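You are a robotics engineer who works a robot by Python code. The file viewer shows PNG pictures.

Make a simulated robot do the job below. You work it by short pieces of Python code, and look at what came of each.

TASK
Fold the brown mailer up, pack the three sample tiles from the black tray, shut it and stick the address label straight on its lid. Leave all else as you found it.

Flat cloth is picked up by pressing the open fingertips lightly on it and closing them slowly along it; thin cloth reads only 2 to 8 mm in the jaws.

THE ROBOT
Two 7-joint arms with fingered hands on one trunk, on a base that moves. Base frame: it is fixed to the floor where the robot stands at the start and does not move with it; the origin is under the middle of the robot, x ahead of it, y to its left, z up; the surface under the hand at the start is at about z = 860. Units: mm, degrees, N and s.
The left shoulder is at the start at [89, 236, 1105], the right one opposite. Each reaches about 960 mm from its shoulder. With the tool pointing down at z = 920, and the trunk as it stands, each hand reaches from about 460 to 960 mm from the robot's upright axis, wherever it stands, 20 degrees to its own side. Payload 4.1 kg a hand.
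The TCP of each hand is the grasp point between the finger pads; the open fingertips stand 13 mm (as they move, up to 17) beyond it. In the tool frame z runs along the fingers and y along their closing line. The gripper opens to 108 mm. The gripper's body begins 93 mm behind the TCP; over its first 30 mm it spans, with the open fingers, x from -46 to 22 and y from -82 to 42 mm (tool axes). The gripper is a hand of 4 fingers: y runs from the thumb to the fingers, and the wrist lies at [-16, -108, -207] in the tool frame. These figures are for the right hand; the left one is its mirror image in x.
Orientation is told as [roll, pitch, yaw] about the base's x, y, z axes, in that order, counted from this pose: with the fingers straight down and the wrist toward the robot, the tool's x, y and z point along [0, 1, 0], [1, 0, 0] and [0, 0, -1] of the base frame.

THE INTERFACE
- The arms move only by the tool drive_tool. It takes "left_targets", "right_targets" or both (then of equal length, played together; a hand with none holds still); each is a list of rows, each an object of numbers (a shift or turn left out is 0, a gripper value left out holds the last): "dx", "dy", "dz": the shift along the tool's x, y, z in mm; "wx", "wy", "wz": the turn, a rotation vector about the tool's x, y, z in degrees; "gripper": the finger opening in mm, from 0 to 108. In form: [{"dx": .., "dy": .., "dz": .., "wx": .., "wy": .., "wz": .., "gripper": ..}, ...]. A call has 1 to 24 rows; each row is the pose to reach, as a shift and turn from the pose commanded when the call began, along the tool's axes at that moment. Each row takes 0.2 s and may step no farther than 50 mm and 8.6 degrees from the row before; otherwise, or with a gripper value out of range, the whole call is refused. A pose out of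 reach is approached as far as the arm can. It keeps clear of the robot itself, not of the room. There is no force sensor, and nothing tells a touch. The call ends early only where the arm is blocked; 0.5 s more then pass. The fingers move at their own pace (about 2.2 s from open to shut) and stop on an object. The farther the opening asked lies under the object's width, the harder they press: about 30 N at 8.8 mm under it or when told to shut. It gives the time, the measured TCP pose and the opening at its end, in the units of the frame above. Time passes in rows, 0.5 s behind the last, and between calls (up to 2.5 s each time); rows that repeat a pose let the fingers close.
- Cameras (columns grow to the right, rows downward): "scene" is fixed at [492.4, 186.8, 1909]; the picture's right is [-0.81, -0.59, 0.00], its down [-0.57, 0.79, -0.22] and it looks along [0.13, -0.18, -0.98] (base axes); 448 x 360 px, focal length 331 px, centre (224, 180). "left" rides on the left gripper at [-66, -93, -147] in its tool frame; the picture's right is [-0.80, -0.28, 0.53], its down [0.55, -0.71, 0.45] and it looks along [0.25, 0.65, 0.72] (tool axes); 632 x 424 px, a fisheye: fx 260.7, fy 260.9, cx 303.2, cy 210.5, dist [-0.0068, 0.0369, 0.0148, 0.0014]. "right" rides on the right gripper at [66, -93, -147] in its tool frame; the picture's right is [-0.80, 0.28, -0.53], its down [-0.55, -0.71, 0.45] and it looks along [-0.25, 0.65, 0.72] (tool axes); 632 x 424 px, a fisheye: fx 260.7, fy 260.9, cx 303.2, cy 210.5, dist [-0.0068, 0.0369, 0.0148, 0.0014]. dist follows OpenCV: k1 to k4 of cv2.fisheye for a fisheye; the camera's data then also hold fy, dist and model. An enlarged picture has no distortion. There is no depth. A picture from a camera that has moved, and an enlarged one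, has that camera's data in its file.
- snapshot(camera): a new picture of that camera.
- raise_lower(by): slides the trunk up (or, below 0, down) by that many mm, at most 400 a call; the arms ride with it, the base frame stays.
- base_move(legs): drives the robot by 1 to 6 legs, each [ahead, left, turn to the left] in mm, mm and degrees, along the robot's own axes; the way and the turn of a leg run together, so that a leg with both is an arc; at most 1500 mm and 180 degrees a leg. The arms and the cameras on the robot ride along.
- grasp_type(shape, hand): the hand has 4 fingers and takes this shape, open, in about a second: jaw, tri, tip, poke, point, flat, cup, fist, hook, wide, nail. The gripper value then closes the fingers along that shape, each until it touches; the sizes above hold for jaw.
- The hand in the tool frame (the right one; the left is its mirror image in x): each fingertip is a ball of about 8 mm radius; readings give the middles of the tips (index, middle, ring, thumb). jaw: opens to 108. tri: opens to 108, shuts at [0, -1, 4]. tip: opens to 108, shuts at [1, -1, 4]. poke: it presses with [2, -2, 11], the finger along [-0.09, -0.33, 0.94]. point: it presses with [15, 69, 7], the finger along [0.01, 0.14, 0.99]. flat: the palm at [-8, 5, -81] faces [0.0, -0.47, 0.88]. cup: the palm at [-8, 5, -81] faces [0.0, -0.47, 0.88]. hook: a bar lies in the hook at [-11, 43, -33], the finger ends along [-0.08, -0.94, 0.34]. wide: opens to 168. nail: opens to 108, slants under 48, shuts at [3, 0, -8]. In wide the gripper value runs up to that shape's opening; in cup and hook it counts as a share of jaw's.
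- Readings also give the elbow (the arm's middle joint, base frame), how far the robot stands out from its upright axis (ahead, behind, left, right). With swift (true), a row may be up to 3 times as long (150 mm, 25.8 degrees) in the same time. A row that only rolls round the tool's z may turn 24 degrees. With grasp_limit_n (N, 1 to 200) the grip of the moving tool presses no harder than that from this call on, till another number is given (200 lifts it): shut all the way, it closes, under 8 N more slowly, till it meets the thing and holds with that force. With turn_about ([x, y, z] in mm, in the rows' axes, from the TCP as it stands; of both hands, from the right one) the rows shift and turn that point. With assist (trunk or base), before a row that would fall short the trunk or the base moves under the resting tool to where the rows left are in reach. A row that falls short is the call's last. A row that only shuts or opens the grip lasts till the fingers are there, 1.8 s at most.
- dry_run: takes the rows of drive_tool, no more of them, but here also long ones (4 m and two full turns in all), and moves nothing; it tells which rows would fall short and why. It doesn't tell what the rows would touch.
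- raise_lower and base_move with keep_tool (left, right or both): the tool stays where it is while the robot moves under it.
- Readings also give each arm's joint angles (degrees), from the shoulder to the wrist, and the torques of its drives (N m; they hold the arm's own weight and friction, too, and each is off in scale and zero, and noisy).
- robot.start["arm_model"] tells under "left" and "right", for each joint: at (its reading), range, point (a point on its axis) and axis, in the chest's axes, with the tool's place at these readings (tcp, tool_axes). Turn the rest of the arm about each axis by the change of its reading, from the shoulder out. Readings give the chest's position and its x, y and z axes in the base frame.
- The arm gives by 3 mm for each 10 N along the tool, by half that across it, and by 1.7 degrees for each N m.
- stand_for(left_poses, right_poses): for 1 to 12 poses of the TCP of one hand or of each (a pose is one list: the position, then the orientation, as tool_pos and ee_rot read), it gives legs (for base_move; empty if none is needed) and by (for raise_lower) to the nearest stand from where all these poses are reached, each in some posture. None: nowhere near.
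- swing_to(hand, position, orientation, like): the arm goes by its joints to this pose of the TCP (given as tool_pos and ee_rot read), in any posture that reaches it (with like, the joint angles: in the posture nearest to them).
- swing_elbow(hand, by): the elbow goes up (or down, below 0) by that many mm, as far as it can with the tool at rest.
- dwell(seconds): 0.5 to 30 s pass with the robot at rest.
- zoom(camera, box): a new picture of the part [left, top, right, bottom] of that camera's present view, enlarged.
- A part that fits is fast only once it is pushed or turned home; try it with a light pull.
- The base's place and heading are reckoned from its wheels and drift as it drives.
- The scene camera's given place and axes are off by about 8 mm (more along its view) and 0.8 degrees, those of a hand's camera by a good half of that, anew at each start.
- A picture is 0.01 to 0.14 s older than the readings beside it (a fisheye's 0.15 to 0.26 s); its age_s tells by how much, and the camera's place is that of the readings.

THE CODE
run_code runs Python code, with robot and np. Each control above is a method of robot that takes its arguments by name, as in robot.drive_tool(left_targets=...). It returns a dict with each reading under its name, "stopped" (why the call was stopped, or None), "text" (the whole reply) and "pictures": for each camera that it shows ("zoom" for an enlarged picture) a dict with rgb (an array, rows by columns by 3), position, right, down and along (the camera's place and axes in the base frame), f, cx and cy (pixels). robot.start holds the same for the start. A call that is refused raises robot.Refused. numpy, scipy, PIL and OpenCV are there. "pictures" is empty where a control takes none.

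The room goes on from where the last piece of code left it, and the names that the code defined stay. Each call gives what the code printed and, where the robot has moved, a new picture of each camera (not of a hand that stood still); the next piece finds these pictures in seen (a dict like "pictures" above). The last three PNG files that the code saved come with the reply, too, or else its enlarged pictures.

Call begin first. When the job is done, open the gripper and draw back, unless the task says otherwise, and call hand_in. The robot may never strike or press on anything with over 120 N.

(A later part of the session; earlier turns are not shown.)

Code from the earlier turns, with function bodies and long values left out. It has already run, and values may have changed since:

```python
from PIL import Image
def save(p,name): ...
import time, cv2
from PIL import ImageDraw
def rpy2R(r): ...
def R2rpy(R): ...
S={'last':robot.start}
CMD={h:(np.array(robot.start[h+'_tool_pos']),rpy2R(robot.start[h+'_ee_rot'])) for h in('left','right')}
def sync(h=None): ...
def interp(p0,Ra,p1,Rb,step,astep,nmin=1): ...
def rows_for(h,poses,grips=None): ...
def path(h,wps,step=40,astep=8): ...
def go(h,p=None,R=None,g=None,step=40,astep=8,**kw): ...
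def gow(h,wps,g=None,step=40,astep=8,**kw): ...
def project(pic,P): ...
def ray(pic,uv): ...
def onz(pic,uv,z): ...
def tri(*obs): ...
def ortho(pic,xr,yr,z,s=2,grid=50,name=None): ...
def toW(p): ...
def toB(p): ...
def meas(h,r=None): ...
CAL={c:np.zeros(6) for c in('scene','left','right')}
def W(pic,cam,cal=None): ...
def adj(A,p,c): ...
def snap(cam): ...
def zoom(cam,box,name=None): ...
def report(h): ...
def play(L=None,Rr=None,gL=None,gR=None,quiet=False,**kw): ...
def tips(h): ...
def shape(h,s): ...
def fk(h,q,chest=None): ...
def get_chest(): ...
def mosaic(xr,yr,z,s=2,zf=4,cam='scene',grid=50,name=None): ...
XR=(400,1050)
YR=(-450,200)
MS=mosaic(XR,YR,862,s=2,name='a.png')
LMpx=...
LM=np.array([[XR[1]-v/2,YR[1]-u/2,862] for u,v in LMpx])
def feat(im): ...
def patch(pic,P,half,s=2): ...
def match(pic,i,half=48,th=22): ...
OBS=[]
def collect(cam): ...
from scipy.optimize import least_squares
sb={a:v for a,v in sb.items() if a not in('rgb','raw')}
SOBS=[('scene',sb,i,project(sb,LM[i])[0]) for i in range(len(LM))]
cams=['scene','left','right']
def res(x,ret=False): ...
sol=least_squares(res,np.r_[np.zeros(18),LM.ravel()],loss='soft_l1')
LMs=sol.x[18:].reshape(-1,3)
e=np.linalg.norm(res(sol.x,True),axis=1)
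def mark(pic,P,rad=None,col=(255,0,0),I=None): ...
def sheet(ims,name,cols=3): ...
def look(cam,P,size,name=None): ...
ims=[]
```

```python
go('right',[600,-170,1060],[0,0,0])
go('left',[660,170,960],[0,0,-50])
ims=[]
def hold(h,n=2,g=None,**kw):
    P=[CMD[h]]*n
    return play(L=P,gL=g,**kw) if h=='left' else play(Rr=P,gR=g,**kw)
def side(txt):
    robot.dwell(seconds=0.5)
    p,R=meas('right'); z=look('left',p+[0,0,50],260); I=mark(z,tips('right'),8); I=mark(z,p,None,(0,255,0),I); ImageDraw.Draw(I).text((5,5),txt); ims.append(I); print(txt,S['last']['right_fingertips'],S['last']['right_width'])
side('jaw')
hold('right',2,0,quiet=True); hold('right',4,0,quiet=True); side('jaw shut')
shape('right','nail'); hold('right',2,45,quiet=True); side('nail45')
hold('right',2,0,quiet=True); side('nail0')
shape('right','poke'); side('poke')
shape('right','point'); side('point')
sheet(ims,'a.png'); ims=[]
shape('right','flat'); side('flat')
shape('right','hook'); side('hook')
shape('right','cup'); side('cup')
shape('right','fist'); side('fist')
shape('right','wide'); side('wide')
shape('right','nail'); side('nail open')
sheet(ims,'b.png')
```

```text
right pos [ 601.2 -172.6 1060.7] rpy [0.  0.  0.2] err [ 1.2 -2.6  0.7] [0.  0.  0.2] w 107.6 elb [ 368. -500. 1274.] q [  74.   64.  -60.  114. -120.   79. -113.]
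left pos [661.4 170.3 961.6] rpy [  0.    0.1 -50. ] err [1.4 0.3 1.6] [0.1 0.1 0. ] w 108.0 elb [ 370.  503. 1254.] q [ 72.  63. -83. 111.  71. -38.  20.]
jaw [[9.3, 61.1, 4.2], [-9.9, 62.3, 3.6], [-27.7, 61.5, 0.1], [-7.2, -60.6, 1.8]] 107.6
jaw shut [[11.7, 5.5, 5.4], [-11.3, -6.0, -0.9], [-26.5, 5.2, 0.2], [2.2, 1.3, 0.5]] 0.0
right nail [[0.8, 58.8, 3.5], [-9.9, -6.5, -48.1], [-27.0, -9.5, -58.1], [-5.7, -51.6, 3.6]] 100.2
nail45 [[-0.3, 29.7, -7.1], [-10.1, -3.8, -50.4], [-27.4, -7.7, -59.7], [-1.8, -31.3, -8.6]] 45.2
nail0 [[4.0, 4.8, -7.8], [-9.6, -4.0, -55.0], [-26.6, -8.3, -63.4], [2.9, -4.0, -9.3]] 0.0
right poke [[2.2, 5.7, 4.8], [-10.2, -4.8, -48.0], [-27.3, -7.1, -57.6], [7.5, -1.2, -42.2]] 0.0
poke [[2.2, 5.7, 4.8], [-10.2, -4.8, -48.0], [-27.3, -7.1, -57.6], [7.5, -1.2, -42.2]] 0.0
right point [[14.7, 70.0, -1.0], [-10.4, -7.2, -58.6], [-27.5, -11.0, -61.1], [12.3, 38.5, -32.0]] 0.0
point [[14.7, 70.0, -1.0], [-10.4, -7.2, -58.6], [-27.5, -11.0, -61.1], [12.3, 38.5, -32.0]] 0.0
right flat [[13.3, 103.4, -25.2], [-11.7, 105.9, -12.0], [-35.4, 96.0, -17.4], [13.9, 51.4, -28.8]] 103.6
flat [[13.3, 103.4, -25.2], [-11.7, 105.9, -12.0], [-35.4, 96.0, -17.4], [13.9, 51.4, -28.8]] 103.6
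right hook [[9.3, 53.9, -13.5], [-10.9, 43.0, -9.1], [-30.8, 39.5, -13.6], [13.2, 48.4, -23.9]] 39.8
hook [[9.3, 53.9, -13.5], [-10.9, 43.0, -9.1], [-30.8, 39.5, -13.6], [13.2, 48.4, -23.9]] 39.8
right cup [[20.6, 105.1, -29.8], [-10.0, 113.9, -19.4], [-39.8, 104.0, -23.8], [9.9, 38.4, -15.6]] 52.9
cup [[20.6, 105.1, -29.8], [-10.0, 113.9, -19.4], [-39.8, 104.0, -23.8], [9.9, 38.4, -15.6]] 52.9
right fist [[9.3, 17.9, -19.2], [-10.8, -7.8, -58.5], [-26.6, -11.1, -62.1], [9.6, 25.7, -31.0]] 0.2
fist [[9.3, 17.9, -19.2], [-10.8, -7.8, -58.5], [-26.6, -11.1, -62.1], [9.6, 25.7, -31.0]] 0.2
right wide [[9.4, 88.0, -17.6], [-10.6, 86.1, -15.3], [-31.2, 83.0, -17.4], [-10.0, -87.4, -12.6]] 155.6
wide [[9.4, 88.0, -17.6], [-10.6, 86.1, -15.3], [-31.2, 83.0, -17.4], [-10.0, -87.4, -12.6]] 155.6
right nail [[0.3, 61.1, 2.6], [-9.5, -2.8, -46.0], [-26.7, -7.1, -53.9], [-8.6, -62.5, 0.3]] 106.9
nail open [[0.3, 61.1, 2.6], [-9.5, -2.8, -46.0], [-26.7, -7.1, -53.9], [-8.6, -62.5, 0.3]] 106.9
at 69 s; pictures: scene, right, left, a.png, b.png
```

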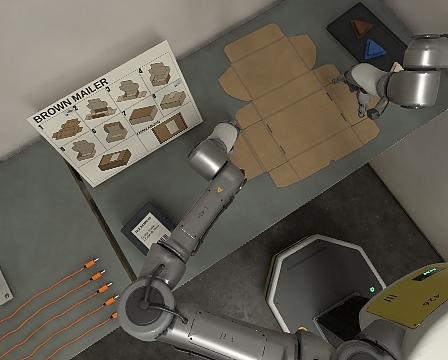

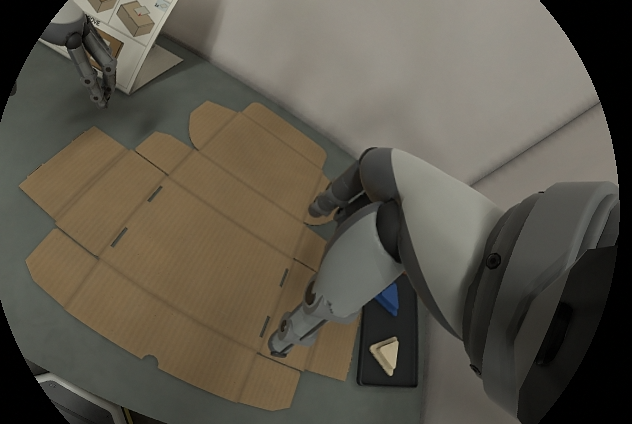

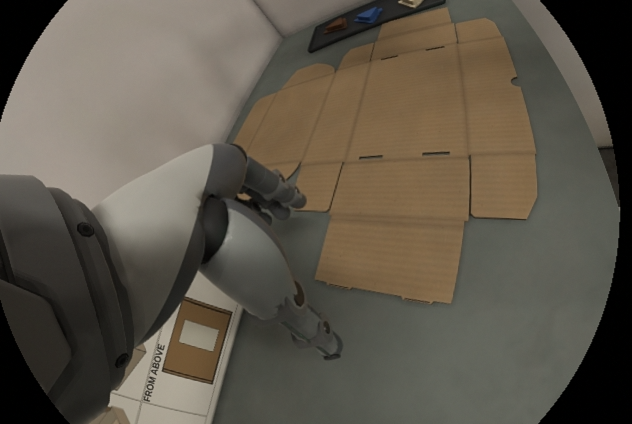

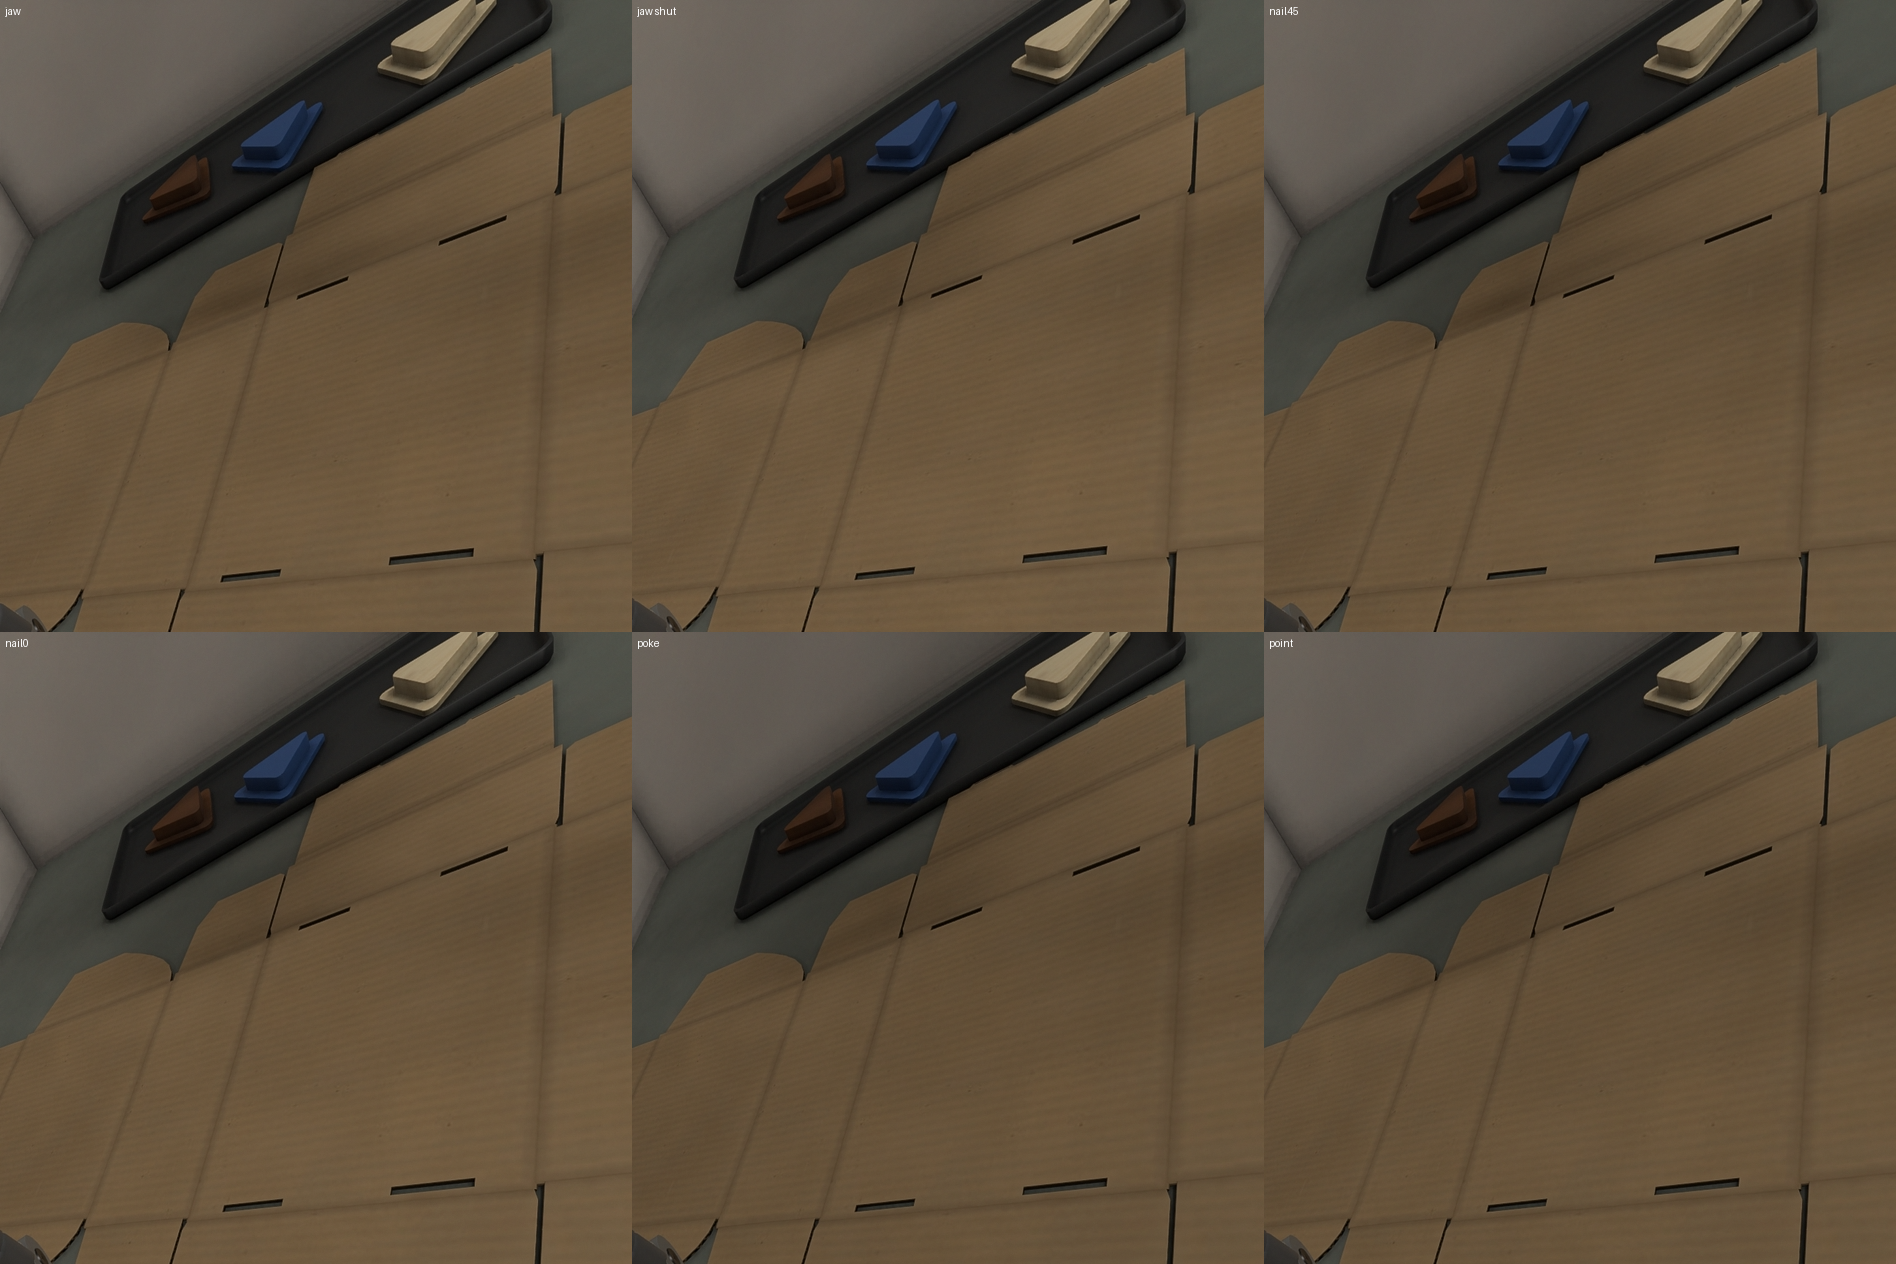

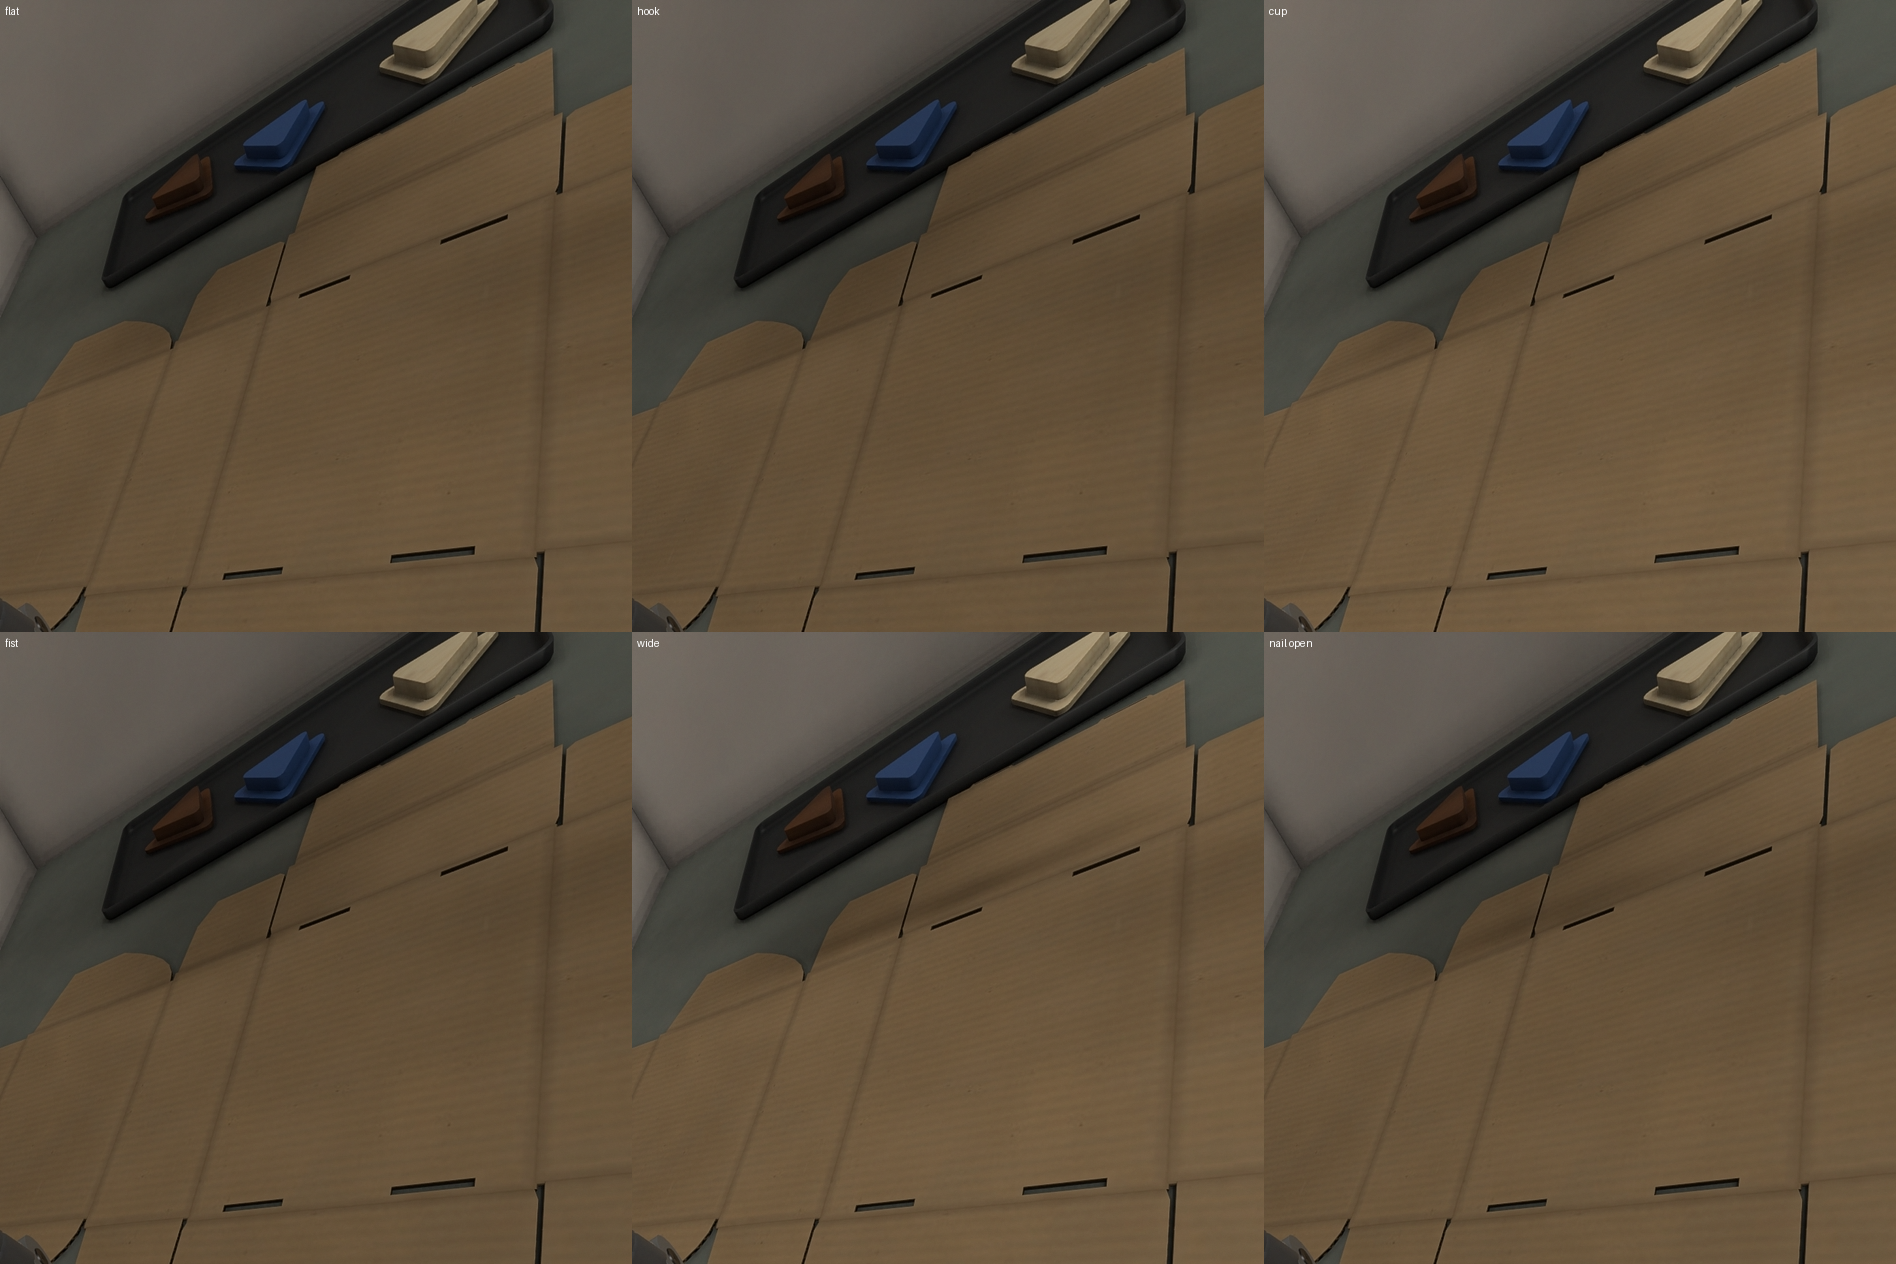

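```python
go('right',[660,-170,940],[0,0,0])
go('left',[690,130,990],[0,-25,-60])
def lookup(cam,P,size,up=(0,0,1),n=500):
    z=look(cam,P,size*1.25); P=np.array(P,float); a=P-z['position']; d=np.linalg.norm(a); a/=d
    rt=np.cross(a,up); rt/=np.linalg.norm(rt); dn=np.cross(a,rt)
    q=dict(position=z['position'],right=rt,down=dn,along=a,f=n*d/size,cx=n/2,cy=n/2)
    U,V=np.meshgrid(np.arange(n),np.arange(n)); D=(U.ravel()[:,None]-n/2)/q['f']*rt+(V.ravel()[:,None]-n/2)/q['f']*dn+a
    uv=project(z,z['position']+D*100)
    q['rgb']=cv2.remap(z['rgb'],uv[:,0].reshape(n,n).astype('f4'),uv[:,1].reshape(n,n).astype('f4'),cv2.INTER_CUBIC)
    return q
def bright(q,g=0.7):
    q=dict(q); q['rgb']=(255*(q['rgb']/255.)**g).astype('u1'); return q
def side(txt):
    robot.dwell(seconds=0.5)
    p,R=meas('right'); z=bright(lookup('left',p+[10,0,50],240,n=600)); I=mark(z,tips('right'),8); I=mark(z,p,None,(0,255,0),I); ImageDraw.Draw(I).text((5,5),txt); ims.append(I); print(txt,S['last']['right_fingertips'],S['last']['right_width'])
ims=[]; side('nail open'); hold('right',2,45,quiet=True); side('nail45'); hold('right',2,0,quiet=True); side('nail0')
sheet(ims,'a.png')
```

```text
right pos [ 659.3 -171.1  941.7] rpy [0.1 0.1 0.3] err [-0.7 -1.1  1.7] [0.1 0.1 0.3] w 102.0 elb [ 387. -479. 1209.] q [  66.   56.  -66.  101. -131.   68. -116.]
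left pos [689.5 130.  989.7] rpy [ -0.1 -24.9 -59.6] err [-0.5 -0.  -0.3] [0.  0.1 0.4] w 108.0 elb [ 357.  515. 1236.] q [ 67.  64. -78. 107.  90. -13.  -8.]
nail open [[-0.7, 58.8, 4.3], [-10.7, -4.6, -51.3], [-26.8, -8.2, -60.3], [-7.3, -60.9, 2.1]] 102.0
nail45 [[1.3, 29.4, -7.6], [-10.7, -4.6, -51.3], [-26.8, -8.2, -60.3], [-1.8, -31.1, -9.0]] 45.5
nail0 [[4.3, 4.9, -8.0], [-9.0, -4.0, -55.3], [-26.6, -8.1, -62.6], [3.6, -4.6, -10.2]] 0.1
at 79 s; pictures: scene, right, left, a.png
```

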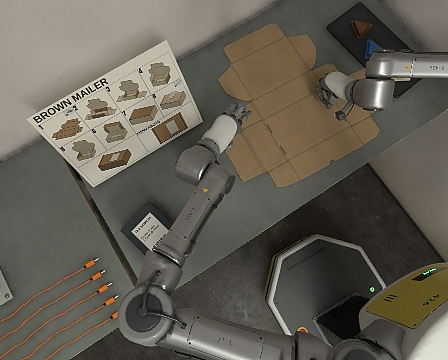

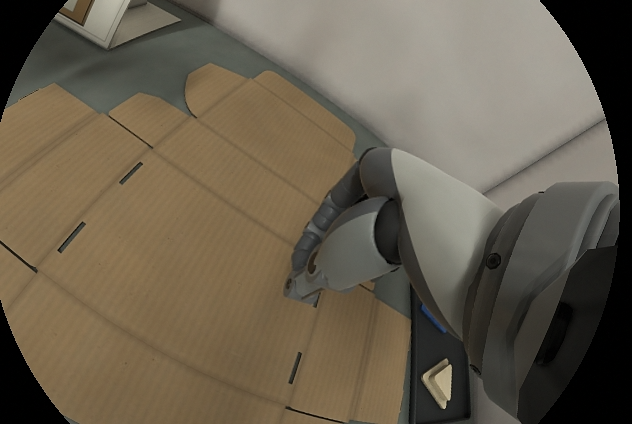

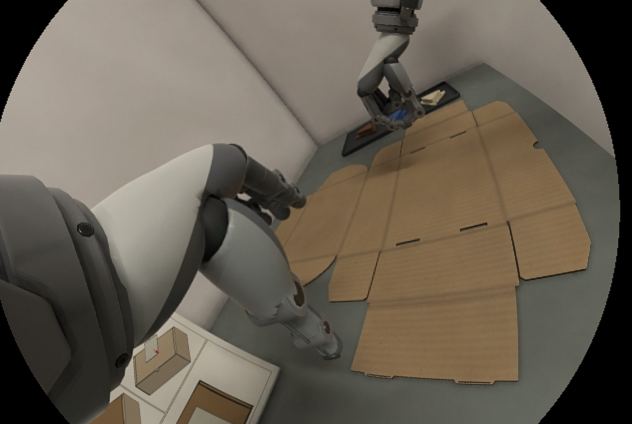

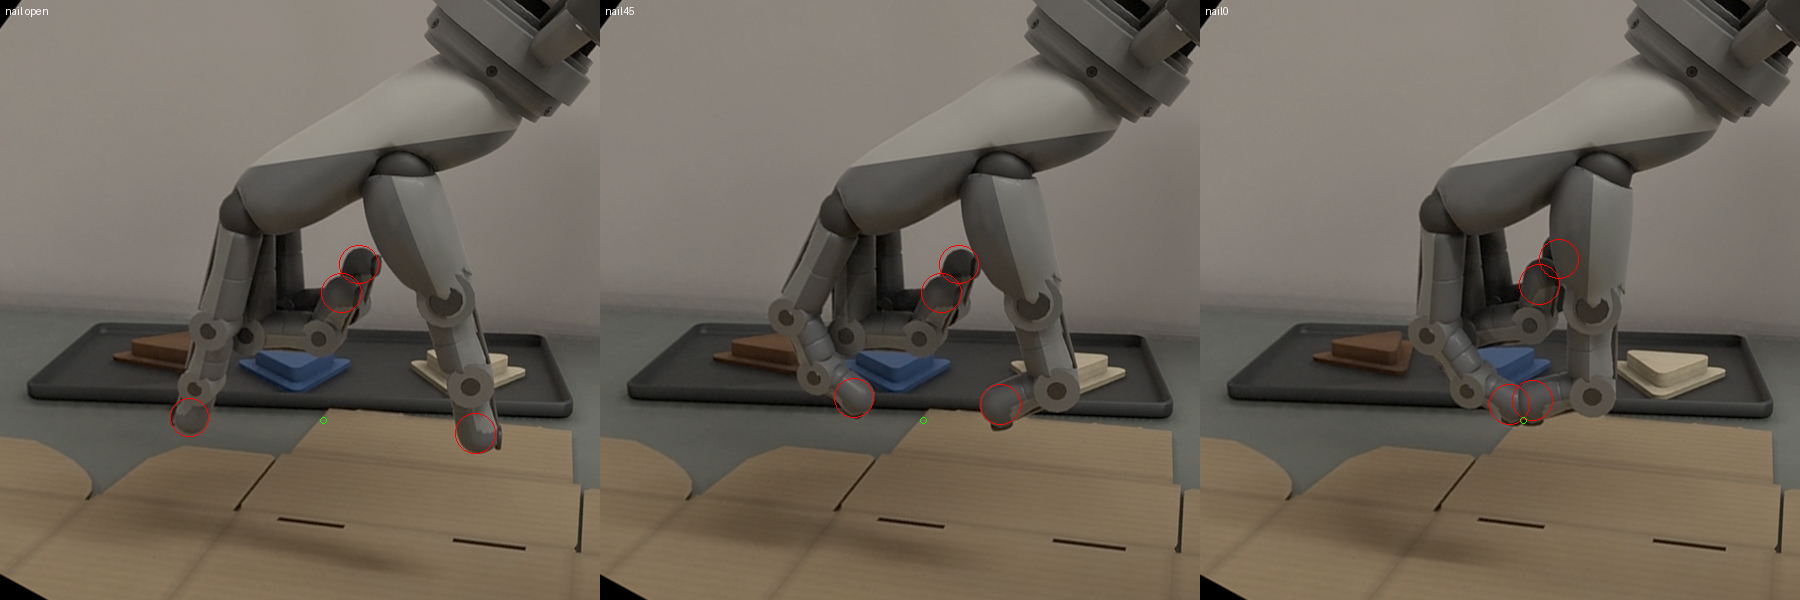

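```python
hold('right',2,45,quiet=True); robot.dwell(seconds=0.5)
p,R=meas('right'); z=bright(lookup('left',p+[0,0,15],130,n=900)); I=mark(z,tips('right'),8); I=mark(z,p,None,(0,255,0),I); I.save('b.png')
ims=[]
for s in('poke','point','flat','hook'):
    shape('right',s); side(s)
shape('right','jaw'); hold('right',2,40,quiet=True); side('jaw40'); 
shape('right','tip'); hold('right',2,20,quiet=True); side('tip20'); 
sheet(ims,'a.png')
```

```text
right poke [[2.4, 7.0, 5.3], [-9.5, -2.9, -48.1], [-27.5, -7.0, -57.1], [6.8, -0.4, -42.9]] 0.2
poke [[2.4, 7.0, 5.3], [-9.5, -2.9, -48.1], [-27.5, -7.0, -57.1], [6.8, -0.4, -42.9]] 0.2
right point [[15.3, 70.9, -1.0], [-9.5, -9.3, -56.4], [-26.9, -10.7, -60.8], [11.4, 44.5, -25.1]] 0.2
point [[15.3, 70.9, -1.0], [-9.5, -9.3, -56.4], [-26.9, -10.7, -60.8], [11.4, 44.5, -25.1]] 0.2
right flat [[13.6, 102.0, -25.0], [-12.0, 106.2, -12.2], [-34.9, 96.7, -17.5], [14.3, 52.6, -28.7]] 103.6
flat [[13.6, 102.0, -25.0], [-12.0, 106.2, -12.2], [-34.9, 96.7, -17.5], [14.3, 52.6, -28.7]] 103.6
right hook [[10.1, 52.3, -11.8], [-11.1, 41.9, -9.8], [-29.6, 37.8, -15.0], [13.2, 46.8, -23.8]] 40.1
hook [[10.1, 52.3, -11.8], [-11.1, 41.9, -9.8], [-29.6, 37.8, -15.0], [13.2, 46.8, -23.8]] 40.1
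right jaw [[8.6, 59.4, 4.2], [-9.7, 57.9, 3.9], [-27.8, 61.1, 0.6], [-7.3, -53.5, 3.8]] 102.5
jaw40 [[7.9, 27.3, 3.8], [-9.7, 27.6, 3.8], [-28.2, 28.1, -0.5], [-1.7, -29.2, 3.1]] 42.1
right tip [[0.5, 58.4, 4.1], [-10.0, -4.4, -46.3], [-27.4, -9.0, -57.4], [-6.5, -59.6, 1.5]] 102.9
tip20 [[-0.4, 17.3, 3.9], [-9.4, -4.0, -49.8], [-27.2, -8.0, -59.9], [0.6, -18.1, 2.6]] 20.1
at 95 s; pictures: scene, right, b.png, a.png
```

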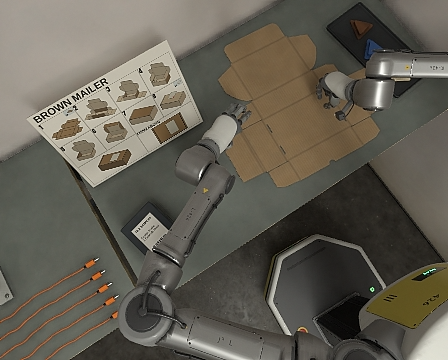

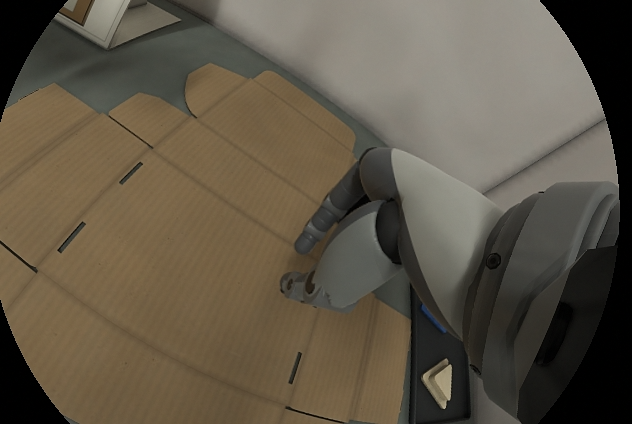

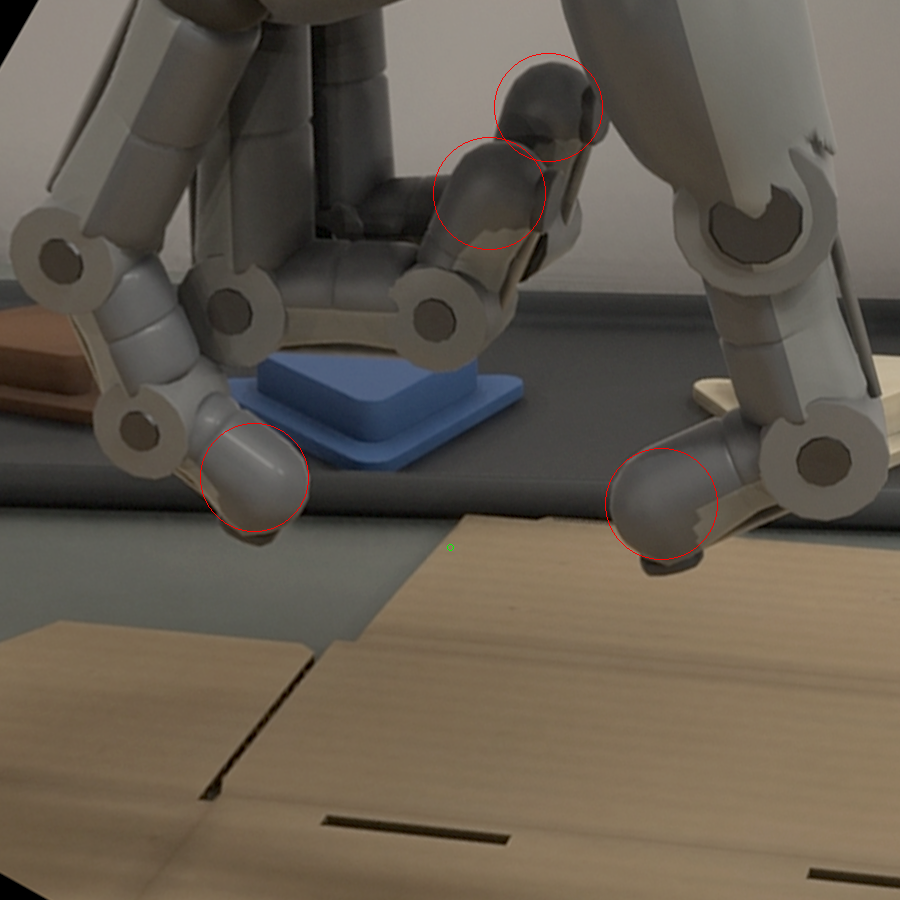

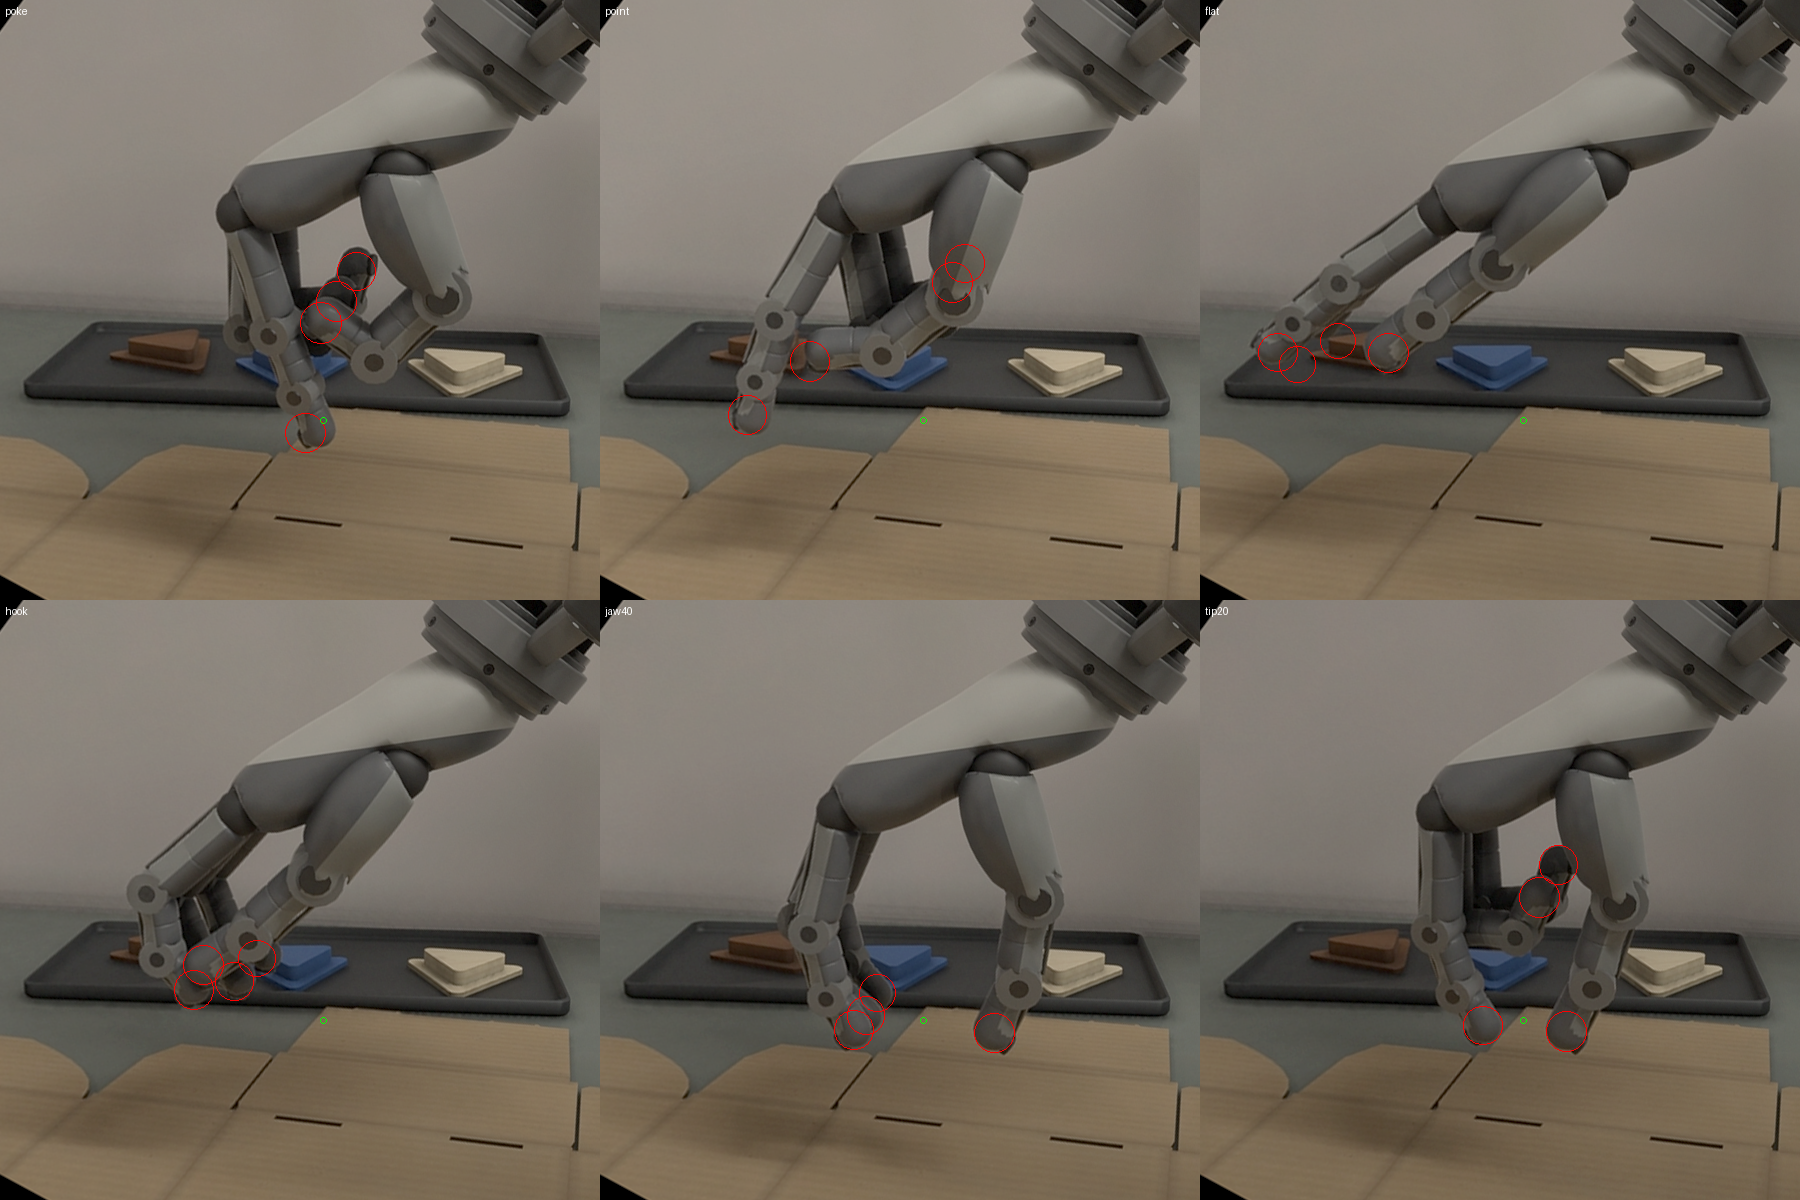

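```python
def tau(h): return np.array(S['last'][h+'_joint torques'])
def force(h,t0,at=None):
    p,R,pts,ax=fk(h,S['last'][h+'_joint angles']); at=p if at is None else at
    J=np.array([np.cross(ax[i],(at-pts[i])/1000) for i in range(7)])
    w=np.array([1,1,1,1,2,2,2.])
    return -np.linalg.lstsq(J*w[:,None],(tau(h)-t0)*w,rcond=None)[0]
def probe(h,d,n,step=1.0,stop=None,pr=True):
    d=np.array(d,float); d/=np.linalg.norm(d)
    t0=tau(h); e0=meas(h)[0]-CMD[h][0]; f0=np.array(S['last'][h+'_fingertips'])
    for i in range(n):
        go(h,CMD[h][0]+d*step,quiet=True)
        e=meas(h)[0]-CMD[h][0]-e0; F=force(h,t0); df=np.array(S['last'][h+'_fingertips'])-f0
        if pr: print(i,'cmd',CMD[h][0],'meas',meas(h)[0],'lag %.1f'%(-e@d),'F',F,'tipz',tips(h)[:,2],'df',np.abs(df).max(1))
        if stop and -F@d>stop: break
shape('right','jaw')
go('right',[640,-119,900],[0,0,0],g=90)
go('right',[640,-119,884]); go('right',[640,-119,882],quiet=True)
probe('right',[0,0,-1],11,1.0,stop=12)
```

```text
right jaw [[7.6, 61.1, 4.7], [-10.7, 55.6, 5.0], [-27.3, 53.0, 1.6], [-6.5, -60.1, 0.7]] 102.1
right pos [ 640.5 -119.   902. ] rpy [0.1 0.1 0.3] err [0.5 0.  2. ] [0.1 0.1 0.3] w 93.7 elb [ 406. -439. 1178.] q [  64.   48.  -68.  101. -138.   71. -108.]
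right pos [ 641.5 -118.8  885.8] rpy [0.1 0.1 0.3] err [1.5 0.2 1.8] [0.1 0.1 0.3] w 90.3 elb [ 403. -437. 1171.] q [  63.   48.  -69.  100. -139.   70. -108.]
0 cmd [ 640. -119.  881.] meas [ 640.6 -117.6  883. ] lag 0.1 F [-0.1 -0.1  0.5] tipz [879.2 877.9 882.9 879.7] df [0. 0. 0. 0.]
1 cmd [ 640. -119.  880.] meas [ 638.5 -117.6  881.3] lag -0.6 F [-0.4 -0.7  1.3] tipz [877.5 876.2 881.2 878. ] df [0. 0. 0. 0.]
2 cmd [ 640. -119.  879.] meas [ 638.2 -117.7  880.5] lag -0.4 F [-0.3  0.1 -0.1] tipz [876.7 875.4 880.4 877.2] df [0. 0. 0. 0.]
3 cmd [ 640. -119.  878.] meas [ 640.3 -119.1  879.8] lag -0.1 F [-0.8 -0.7  0.4] tipz [876.  874.7 879.7 876.5] df [0. 0. 0. 0.]
4 cmd [ 640. -119.  877.] meas [ 640.  -118.2  878.2] lag -0.7 F [-0.2 -0.  -0.1] tipz [874.4 873.1 878.1 874.9] df [0. 0. 0. 0.]
5 cmd [ 640. -119.  876.] meas [ 639.8 -118.7  875.4] lag -2.5 F [-0.3  0.5 -0.1] tipz [871.6 870.3 875.3 872.1] df [0. 0. 0. 0.]
6 cmd [ 640. -119.  875.] meas [ 639.6 -118.8  875.1] lag -1.8 F [ 0.4 -0.1  0.7] tipz [871.4 870.1 875.1 871.7] df [0. 0. 0. 0.]
7 cmd [ 640. -119.  874.] meas [ 639.4 -118.1  876. ] lag 0.1 F [-0.1 -0.9  3.6] tipz [872.6 872.4 876.3 872.3] df [0.  1.1 0.  0. ]
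8 cmd [ 640. -119.  873.] meas [ 639.5 -118.5  875.7] lag 0.8 F [ 0.5 -0.5  3.9] tipz [872.4 872.2 876.1 871.9] df [0.  1.1 0.  0. ]
9 cmd [ 640. -119.  872.] meas [ 639.8 -119.9  874.3] lag 0.4 F [ 0.6 -0.   5.6] tipz [871.  870.8 874.8 870.4] df [0. 1. 0. 0.]
10 cmd [ 640. -119.  871.] meas [ 639.9 -119.8  874.1] lag 1.2 F [ 0.1 -1.9  6.2] tipz [870.9 870.7 874.7 870.1] df [0. 1. 0. 0.]
at 103 s; pictures: scene, right
```

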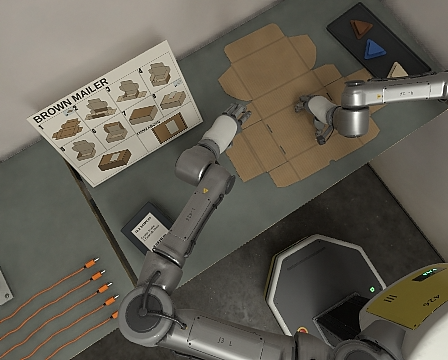

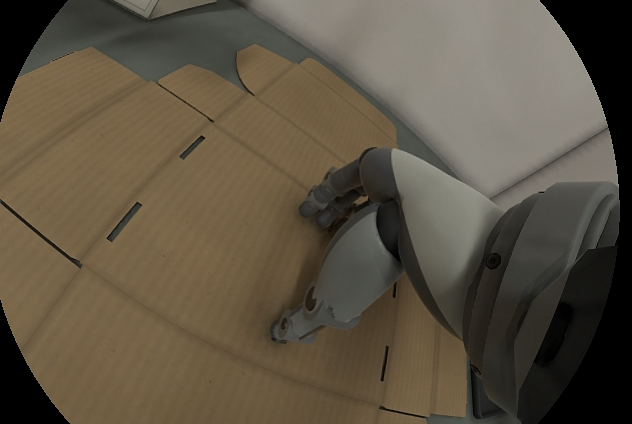

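```python
go('left',[620,230,1020],[0,-10,-30])
go('right',[640,-119,870],quiet=True); t0=tau('right')
go('right',[625,-30,870],step=8); print(force('right',t0))
go('right',[625,-30,900],step=15); go('right',[560,-220,1050],[0,0,0])
M=mosaic((380,1050),(-360,300),863,s=1.5,zf=3,name='a.png')
```

```text
left pos [ 617.7  229.5 1021.1] rpy [ -0.  -10.1 -29.7] err [-2.3 -0.5  1.1] [-0.  -0.1  0.3] w 108.0 elb [ 276.  571. 1224.] q [ 52.  75. -63. 128.  44. -45.  51.]
right pos [626.  -31.4 875.3] rpy [-0.1 -0.6 -0.1] err [ 1.  -1.4  5.3] [-0.1 -0.6 -0.1] w 90.7 elb [ 435. -366. 1152.] q [  66.   36.  -70.   98. -144.   77. -102.]
[ 0.7 -1.9 -1.6]
right pos [626.5 -30.5 902.4] rpy [ 0.1  0.  -0. ] err [ 1.5 -0.5  2.4] [ 0.1  0.  -0. ] w 91.1 elb [ 441. -369. 1168.] q [  68.   37.  -69.   99. -140.   79. -102.]
right pos [ 558.1 -220.1 1049.1] rpy [ 0.1  0.  -0. ] err [-1.9 -0.1 -0.9] [ 0.1  0.  -0. ] w 91.1 elb [ 318. -543. 1282.] q [  69.   74.  -59.  122. -119.   76. -113.]
at 111 s; pictures: scene, right, left, a.png
```

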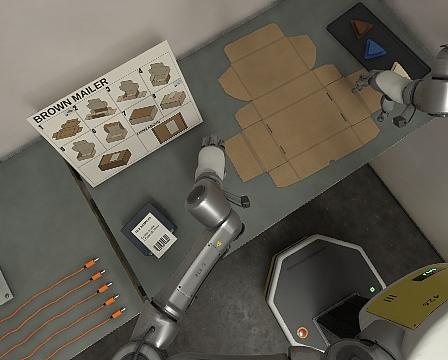

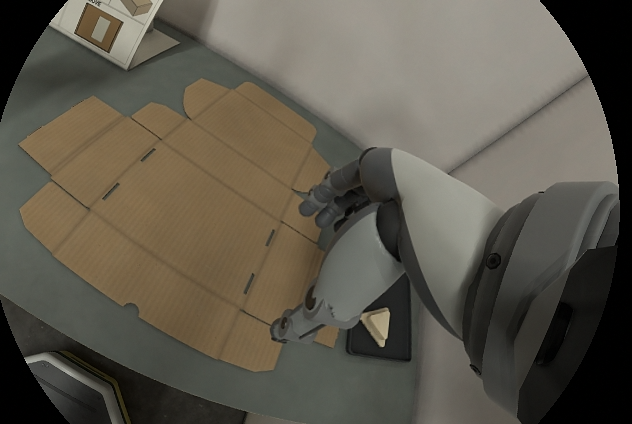

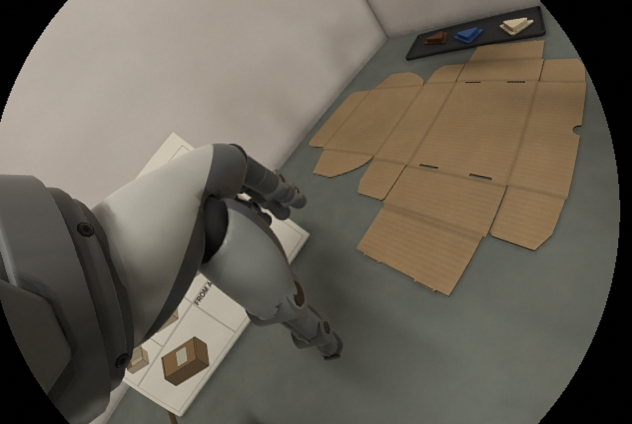

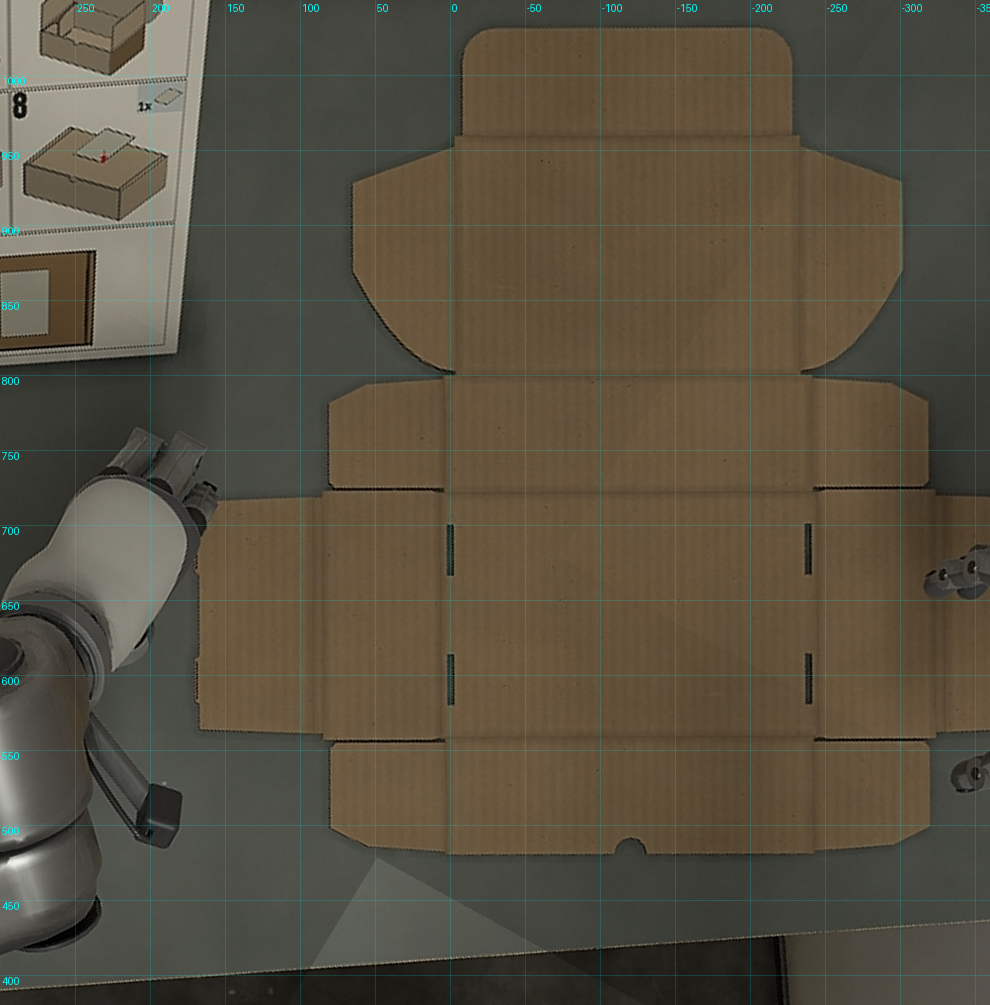

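```python
shape('right','wide')
go('right',[640,-119,900],[0,0,0],g=168); hold('right',3); print(S['last']['right_fingertips'])
zt=max(np.array(S['last']['right_fingertips'])[:,2])
go('right',[640,-119,871+zt+5],step=10); go('right',CMD['right'][0]-[0,0,2],quiet=True); t0=tau('right')
probe('right',[0,0,-1],10,1.5,stop=7)
pb=snap('scene')
go('right',CMD['right'][0]+[0,30,0],step=6); print(force('right',t0))
z=bright(lookup('left',meas('right')[0],300,n=800)); save(z,'a.png')
```

```text
right wide [[9.3, 90.5, -17.7], [-10.3, 88.6, -16.9], [-28.2, 89.8, -20.1], [-9.9, -90.0, -14.8]] 165.2
right pos [ 641.6 -119.   901.8] rpy [ 0.1  0.  -0. ] err [1.6 0.  1.8] [ 0.1  0.  -0. ] w 167.9 elb [ 407. -441. 1176.] q [  64.   48.  -68.  101. -138.   72. -109.]
right pos [ 640.8 -119.   902.5] rpy [ 0.1  0.  -0. ] err [ 0.8 -0.   2.5] [ 0.1  0.  -0. ] w 167.9 elb [ 407. -441. 1176.] q [  64.   48.  -68.  101. -138.   72. -109.]
[[8.8, 90.1, -18.8], [-10.3, 91.9, -18.7], [-28.0, 91.8, -23.0], [-10.0, -89.5, -16.4]]
right pos [ 641.1 -119.6  859. ] rpy [ 0.1  0.  -0. ] err [ 1.1 -0.6 -0.6] [ 0.1  0.  -0. ] w 167.9 elb [ 405. -433. 1155.] q [  61.   47.  -69.   99. -142.   69. -108.]
0 cmd [ 640.  -119.   856.1] meas [ 641.2 -119.7  856.1] lag -0.3 F [0.7 0.1 0. ] tipz [874.9 874.8 879.1 872.5] df [0. 0. 0. 0.]
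1 cmd [ 640.  -119.   854.6] meas [ 638.2 -118.8  855. ] lag 0.1 F [-0.4 -0.5 -0.1] tipz [873.8 873.7 878.  871.4] df [0. 0. 0. 0.]
2 cmd [ 640.  -119.   853.1] meas [ 639.2 -120.3  854.2] lag 0.8 F [ 0.1 -0.4  0.6] tipz [873.  872.9 877.2 870.6] df [0. 0. 0. 0.]
3 cmd [ 640.  -119.   851.6] meas [ 639.9 -119.9  853. ] lag 1.1 F [ 0.2 -0.5  1.6] tipz [871.3 871.2 875.5 870.5] df [0.  0.  0.  1.6]
4 cmd [ 640.  -119.   850.1] meas [ 640.1 -119.7  852.5] lag 2.1 F [-0.3  0.1  3. ] tipz [870.8 870.7 875.  870. ] df [0.  0.  0.  1.6]
5 cmd [ 640.  -119.   848.6] meas [ 640.5 -118.7  851.3] lag 2.4 F [0.6 0.4 5.1] tipz [869.5 869.8 873.7 868.9] df [0.  1.1 0.  1.6]
6 cmd [ 640.  -119.   847.1] meas [ 641.  -118.7  851. ] lag 3.6 F [-0.7  0.   7.4] tipz [869.9 870.2 873.2 868.8] df [0.9 1.3 0.  1.6]
right pos [640.6 -90.2 851.8] rpy [-0.   0.2  0.3] err [ 0.6 -1.2  4.7] [-0.   0.2  0.3] w 168.0 elb [ 412. -411. 1141.] q [  62.   42.  -69.   96. -143.   70. -107.]
[-0.5 -4.6  9.9]
at 123 s; pictures: scene, right, a.png
```

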